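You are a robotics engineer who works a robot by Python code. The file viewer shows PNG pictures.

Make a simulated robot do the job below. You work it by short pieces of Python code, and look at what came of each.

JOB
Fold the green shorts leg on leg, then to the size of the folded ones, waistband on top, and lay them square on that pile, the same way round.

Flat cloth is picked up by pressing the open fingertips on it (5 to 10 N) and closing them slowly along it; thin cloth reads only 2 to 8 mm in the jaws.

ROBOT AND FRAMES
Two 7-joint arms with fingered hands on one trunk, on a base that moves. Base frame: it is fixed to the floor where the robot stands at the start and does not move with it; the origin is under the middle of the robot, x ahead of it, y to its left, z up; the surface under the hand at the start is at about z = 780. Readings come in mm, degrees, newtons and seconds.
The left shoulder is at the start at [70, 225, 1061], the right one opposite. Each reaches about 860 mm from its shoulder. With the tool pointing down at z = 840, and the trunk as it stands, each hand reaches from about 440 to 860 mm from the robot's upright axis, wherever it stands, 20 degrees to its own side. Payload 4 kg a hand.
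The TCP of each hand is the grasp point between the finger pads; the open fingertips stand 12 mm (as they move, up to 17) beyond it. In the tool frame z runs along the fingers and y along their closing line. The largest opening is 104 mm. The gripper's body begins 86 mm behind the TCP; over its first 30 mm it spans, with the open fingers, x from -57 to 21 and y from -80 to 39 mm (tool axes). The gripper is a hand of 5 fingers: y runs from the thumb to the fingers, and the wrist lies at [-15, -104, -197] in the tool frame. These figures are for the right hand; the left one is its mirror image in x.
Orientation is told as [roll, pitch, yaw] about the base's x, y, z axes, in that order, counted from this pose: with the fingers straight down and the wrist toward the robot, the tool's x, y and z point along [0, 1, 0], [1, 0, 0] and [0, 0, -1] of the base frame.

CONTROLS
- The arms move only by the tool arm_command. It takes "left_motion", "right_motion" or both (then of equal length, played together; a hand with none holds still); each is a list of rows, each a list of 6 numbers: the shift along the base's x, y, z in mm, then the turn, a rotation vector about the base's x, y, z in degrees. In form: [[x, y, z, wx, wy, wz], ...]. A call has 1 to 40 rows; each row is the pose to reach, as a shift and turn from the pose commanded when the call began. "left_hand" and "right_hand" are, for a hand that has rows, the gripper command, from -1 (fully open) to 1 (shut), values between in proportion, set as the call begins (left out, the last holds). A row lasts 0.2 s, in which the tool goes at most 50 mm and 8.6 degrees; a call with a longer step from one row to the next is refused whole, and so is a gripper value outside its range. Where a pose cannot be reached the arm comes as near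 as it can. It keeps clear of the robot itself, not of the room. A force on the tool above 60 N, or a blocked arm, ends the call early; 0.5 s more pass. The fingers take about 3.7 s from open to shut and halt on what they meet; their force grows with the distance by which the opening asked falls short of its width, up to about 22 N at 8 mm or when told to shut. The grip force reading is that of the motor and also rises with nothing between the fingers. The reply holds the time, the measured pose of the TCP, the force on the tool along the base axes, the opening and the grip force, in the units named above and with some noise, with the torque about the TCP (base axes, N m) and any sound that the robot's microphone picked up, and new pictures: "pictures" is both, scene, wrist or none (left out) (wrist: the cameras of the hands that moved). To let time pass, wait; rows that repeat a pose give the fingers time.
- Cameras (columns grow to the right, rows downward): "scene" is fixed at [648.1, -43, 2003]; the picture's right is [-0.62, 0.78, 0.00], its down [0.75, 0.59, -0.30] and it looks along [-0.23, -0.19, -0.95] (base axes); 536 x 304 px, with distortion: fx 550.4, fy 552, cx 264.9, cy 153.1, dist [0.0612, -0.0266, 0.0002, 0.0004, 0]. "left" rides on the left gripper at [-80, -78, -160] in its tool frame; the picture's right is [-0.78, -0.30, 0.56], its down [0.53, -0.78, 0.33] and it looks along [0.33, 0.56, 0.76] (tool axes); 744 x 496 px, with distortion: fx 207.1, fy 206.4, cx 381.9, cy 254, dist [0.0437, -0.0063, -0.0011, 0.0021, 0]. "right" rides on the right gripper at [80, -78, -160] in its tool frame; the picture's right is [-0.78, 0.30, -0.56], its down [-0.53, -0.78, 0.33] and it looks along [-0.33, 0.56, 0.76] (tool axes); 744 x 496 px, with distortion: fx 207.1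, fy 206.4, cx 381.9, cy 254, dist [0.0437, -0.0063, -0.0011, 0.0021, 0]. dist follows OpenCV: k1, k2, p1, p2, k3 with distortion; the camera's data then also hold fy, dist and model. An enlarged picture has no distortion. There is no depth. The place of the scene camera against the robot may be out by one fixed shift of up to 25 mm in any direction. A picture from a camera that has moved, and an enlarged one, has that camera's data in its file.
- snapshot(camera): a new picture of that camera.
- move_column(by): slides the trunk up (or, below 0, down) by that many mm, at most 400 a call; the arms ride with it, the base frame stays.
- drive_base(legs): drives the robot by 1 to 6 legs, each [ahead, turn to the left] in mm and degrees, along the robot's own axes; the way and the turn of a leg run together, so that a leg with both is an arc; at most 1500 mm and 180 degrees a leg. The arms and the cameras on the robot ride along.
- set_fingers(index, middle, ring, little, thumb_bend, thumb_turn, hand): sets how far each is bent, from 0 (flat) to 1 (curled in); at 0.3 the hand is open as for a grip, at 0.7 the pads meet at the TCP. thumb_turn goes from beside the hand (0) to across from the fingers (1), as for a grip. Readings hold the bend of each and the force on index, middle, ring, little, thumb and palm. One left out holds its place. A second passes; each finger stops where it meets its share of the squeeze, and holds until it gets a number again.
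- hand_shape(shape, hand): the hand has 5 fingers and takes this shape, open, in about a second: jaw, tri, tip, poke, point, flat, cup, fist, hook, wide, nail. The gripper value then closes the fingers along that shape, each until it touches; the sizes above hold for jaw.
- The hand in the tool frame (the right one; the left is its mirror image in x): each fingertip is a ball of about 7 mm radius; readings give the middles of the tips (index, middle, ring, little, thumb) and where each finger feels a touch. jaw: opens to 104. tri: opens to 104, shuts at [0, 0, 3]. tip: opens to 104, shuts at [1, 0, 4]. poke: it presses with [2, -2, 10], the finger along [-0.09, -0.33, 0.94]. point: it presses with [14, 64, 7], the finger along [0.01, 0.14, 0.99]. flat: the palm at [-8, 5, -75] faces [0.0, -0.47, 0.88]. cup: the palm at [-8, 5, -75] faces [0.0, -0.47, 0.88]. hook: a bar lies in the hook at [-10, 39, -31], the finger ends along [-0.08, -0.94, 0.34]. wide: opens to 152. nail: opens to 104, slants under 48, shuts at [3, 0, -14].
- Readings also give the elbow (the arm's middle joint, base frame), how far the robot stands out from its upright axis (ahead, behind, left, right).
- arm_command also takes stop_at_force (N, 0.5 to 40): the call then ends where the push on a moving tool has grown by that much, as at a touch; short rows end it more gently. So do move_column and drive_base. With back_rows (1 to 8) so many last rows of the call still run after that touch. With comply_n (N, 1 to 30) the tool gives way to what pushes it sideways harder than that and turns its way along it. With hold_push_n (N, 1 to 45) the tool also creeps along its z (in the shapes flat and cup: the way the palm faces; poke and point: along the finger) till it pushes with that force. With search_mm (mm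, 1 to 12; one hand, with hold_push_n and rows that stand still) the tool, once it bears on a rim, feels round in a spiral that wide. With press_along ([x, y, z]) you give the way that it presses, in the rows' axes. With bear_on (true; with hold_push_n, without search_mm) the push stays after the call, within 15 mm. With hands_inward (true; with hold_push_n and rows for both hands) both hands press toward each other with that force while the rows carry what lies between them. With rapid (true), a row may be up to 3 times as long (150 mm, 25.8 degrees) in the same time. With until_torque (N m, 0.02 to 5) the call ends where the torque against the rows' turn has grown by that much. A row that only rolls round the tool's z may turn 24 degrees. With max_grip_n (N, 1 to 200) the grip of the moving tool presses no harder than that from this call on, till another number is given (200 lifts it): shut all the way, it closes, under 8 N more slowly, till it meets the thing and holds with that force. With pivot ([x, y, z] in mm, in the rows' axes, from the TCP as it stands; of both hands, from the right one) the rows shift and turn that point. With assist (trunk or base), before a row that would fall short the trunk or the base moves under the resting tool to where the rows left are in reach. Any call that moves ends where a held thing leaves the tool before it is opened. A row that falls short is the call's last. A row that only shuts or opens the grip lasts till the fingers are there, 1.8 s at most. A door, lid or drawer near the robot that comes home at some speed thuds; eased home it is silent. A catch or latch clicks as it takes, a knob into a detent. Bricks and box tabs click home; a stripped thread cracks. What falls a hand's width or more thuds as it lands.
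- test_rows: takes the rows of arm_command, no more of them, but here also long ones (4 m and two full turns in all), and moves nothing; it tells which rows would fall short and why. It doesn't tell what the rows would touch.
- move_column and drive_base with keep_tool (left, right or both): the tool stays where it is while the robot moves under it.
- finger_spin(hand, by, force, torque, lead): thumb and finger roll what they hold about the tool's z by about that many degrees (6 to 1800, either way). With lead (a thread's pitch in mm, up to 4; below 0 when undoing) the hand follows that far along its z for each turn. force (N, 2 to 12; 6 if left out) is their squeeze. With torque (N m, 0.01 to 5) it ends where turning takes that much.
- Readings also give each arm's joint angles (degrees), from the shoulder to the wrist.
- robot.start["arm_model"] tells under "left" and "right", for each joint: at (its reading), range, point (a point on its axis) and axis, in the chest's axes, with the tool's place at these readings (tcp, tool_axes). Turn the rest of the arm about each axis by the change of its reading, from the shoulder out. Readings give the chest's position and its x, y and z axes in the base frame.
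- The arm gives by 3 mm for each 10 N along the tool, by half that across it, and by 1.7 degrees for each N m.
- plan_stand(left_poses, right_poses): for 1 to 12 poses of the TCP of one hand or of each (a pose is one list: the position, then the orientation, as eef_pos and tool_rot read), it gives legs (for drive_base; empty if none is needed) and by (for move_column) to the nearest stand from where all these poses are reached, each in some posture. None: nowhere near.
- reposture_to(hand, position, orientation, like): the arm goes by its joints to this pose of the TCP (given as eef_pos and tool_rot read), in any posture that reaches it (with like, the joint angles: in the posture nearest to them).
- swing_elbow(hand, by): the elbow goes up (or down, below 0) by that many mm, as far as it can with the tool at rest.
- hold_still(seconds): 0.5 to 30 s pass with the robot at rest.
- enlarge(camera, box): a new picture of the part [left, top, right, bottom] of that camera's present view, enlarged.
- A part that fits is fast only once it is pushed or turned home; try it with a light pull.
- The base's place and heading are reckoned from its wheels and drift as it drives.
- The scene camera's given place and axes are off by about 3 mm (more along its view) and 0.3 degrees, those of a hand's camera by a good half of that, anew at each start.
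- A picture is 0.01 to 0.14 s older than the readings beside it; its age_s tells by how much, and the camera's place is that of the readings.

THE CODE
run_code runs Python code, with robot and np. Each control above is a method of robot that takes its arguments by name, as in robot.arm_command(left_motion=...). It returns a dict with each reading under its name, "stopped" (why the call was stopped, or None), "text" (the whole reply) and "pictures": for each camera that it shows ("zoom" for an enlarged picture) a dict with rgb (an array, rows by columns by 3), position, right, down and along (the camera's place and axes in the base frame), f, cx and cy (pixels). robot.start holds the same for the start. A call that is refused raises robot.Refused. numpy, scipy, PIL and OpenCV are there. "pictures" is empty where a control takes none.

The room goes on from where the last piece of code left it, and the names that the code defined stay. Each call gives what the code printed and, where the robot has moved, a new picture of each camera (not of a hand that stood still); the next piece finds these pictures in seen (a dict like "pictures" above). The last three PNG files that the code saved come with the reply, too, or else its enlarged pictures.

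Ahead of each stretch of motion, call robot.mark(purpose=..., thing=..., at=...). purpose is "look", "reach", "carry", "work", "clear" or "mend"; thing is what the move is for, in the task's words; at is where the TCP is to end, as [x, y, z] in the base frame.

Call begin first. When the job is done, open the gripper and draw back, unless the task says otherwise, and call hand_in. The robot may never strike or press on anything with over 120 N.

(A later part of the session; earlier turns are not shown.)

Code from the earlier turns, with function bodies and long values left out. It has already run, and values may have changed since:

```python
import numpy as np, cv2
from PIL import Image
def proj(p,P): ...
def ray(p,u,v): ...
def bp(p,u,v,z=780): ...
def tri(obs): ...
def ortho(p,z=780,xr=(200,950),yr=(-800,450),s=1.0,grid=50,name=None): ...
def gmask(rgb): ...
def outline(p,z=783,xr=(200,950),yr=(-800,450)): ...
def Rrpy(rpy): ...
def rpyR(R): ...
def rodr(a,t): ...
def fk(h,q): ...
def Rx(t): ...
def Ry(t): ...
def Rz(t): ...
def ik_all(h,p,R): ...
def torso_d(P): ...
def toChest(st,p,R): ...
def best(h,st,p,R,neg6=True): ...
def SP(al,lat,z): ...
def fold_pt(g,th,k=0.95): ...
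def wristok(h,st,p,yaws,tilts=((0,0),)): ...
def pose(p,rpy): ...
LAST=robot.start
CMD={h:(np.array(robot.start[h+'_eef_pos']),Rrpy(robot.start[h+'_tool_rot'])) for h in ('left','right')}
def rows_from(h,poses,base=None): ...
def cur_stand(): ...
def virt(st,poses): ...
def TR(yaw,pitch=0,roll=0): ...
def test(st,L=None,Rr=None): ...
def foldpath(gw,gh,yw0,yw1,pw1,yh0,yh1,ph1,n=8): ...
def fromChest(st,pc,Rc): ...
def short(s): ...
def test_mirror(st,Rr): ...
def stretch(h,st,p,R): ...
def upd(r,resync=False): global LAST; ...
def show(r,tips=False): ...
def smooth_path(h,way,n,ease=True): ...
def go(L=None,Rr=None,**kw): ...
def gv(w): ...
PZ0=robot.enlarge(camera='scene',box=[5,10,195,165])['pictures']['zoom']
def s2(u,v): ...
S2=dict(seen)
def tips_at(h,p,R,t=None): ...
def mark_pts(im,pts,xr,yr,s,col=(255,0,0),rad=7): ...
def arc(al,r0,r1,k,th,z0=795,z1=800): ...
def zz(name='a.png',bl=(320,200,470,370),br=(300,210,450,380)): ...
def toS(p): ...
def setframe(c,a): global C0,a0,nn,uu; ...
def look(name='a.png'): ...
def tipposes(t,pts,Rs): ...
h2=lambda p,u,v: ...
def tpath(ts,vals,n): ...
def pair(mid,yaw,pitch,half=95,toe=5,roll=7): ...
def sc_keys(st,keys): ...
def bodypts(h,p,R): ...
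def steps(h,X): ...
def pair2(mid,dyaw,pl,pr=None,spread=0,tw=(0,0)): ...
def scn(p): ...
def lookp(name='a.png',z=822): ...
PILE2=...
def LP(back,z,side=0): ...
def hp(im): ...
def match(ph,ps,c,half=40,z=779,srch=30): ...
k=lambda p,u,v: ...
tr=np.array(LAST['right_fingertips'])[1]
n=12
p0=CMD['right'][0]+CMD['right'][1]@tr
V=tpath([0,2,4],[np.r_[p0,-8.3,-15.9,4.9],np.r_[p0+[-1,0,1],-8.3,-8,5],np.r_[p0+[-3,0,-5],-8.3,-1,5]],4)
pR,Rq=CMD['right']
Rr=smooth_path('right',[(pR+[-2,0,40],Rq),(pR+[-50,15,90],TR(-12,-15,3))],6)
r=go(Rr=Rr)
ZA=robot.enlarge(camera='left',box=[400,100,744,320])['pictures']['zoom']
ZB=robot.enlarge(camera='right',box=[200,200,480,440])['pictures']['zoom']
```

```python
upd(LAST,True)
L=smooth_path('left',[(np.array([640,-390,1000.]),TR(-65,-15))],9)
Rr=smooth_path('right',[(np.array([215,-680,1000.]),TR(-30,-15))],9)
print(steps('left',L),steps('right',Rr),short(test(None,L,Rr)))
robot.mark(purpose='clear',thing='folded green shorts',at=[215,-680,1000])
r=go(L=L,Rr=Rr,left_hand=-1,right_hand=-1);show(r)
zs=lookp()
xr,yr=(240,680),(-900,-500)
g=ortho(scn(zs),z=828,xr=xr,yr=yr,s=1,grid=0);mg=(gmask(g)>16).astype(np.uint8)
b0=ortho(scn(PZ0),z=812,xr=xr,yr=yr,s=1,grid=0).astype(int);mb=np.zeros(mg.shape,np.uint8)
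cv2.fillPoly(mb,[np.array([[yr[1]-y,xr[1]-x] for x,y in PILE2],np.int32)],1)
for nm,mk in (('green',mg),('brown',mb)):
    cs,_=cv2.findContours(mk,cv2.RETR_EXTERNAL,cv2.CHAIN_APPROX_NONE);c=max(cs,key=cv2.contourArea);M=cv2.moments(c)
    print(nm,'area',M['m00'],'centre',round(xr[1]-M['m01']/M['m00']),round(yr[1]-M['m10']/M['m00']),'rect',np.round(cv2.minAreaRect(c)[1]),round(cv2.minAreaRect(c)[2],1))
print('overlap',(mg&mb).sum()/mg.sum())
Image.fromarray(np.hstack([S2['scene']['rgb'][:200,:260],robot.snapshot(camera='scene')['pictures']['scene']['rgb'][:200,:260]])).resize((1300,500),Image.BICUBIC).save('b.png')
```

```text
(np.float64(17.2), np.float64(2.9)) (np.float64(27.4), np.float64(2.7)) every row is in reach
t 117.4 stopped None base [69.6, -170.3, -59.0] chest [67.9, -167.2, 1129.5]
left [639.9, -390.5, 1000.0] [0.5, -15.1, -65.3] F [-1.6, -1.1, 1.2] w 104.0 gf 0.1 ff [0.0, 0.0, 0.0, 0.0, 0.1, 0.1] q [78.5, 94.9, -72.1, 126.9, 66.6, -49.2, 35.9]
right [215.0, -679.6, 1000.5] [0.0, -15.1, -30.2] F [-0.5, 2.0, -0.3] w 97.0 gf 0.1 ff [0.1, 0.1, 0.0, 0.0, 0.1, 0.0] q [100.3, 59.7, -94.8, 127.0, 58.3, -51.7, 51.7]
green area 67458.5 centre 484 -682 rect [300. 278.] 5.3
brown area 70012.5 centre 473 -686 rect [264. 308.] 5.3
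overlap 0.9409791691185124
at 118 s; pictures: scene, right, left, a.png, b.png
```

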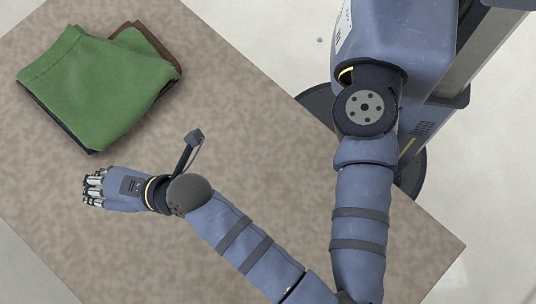

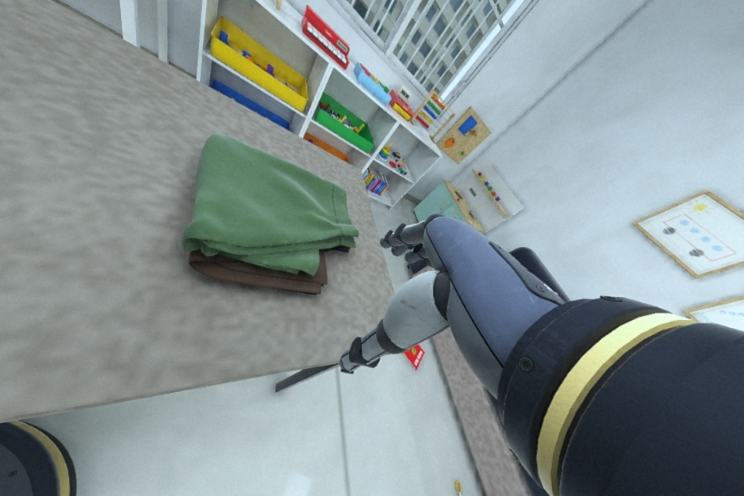

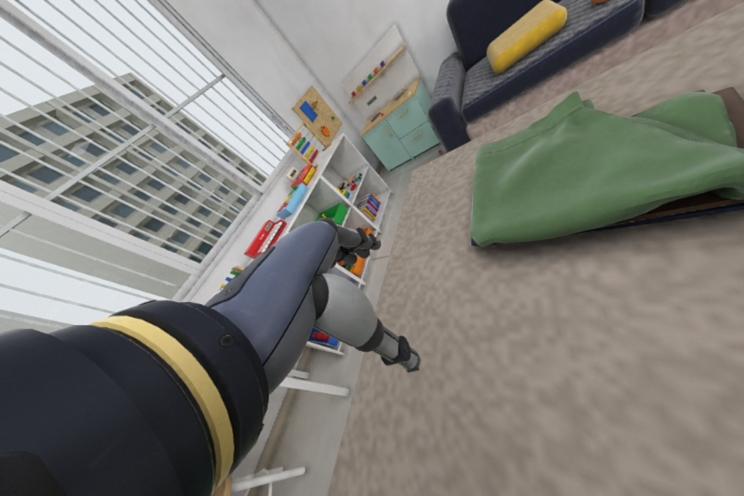

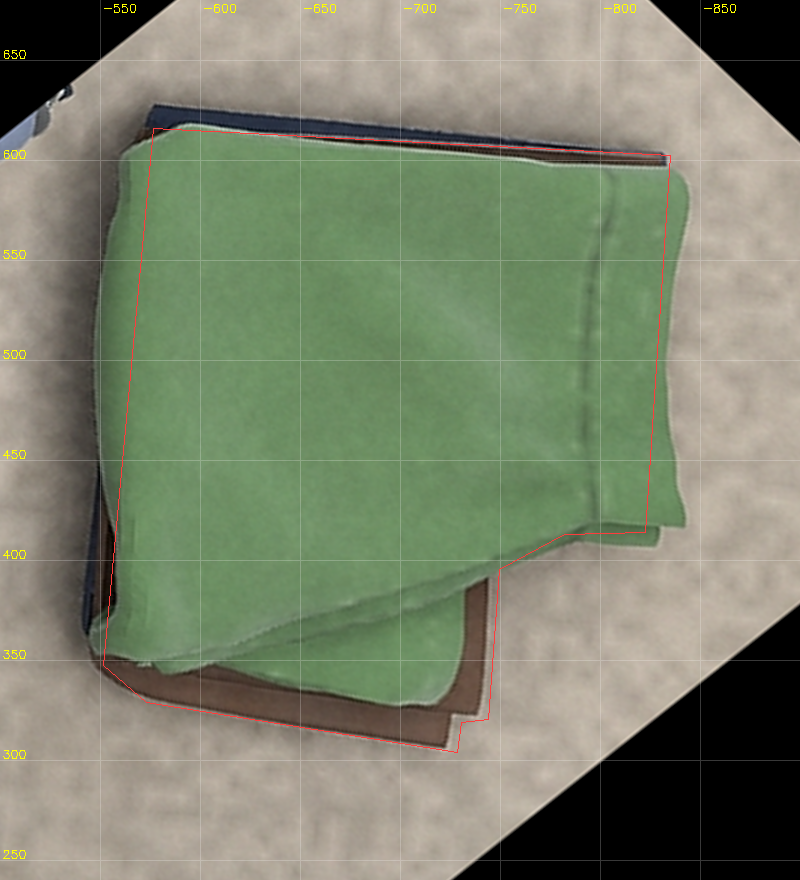

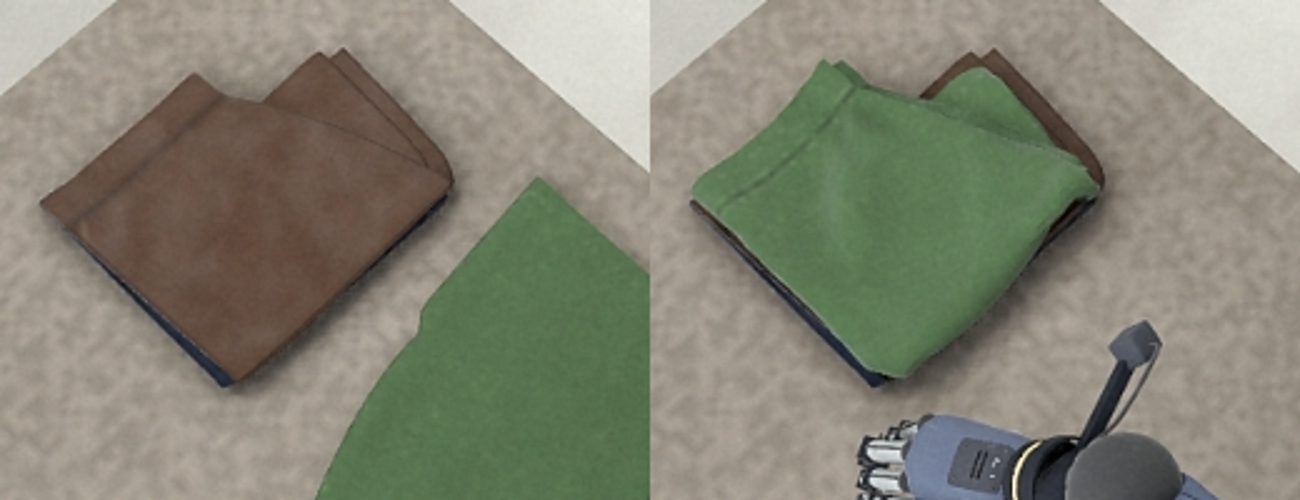

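Request:
hand_in()

```text
Handed in.
```

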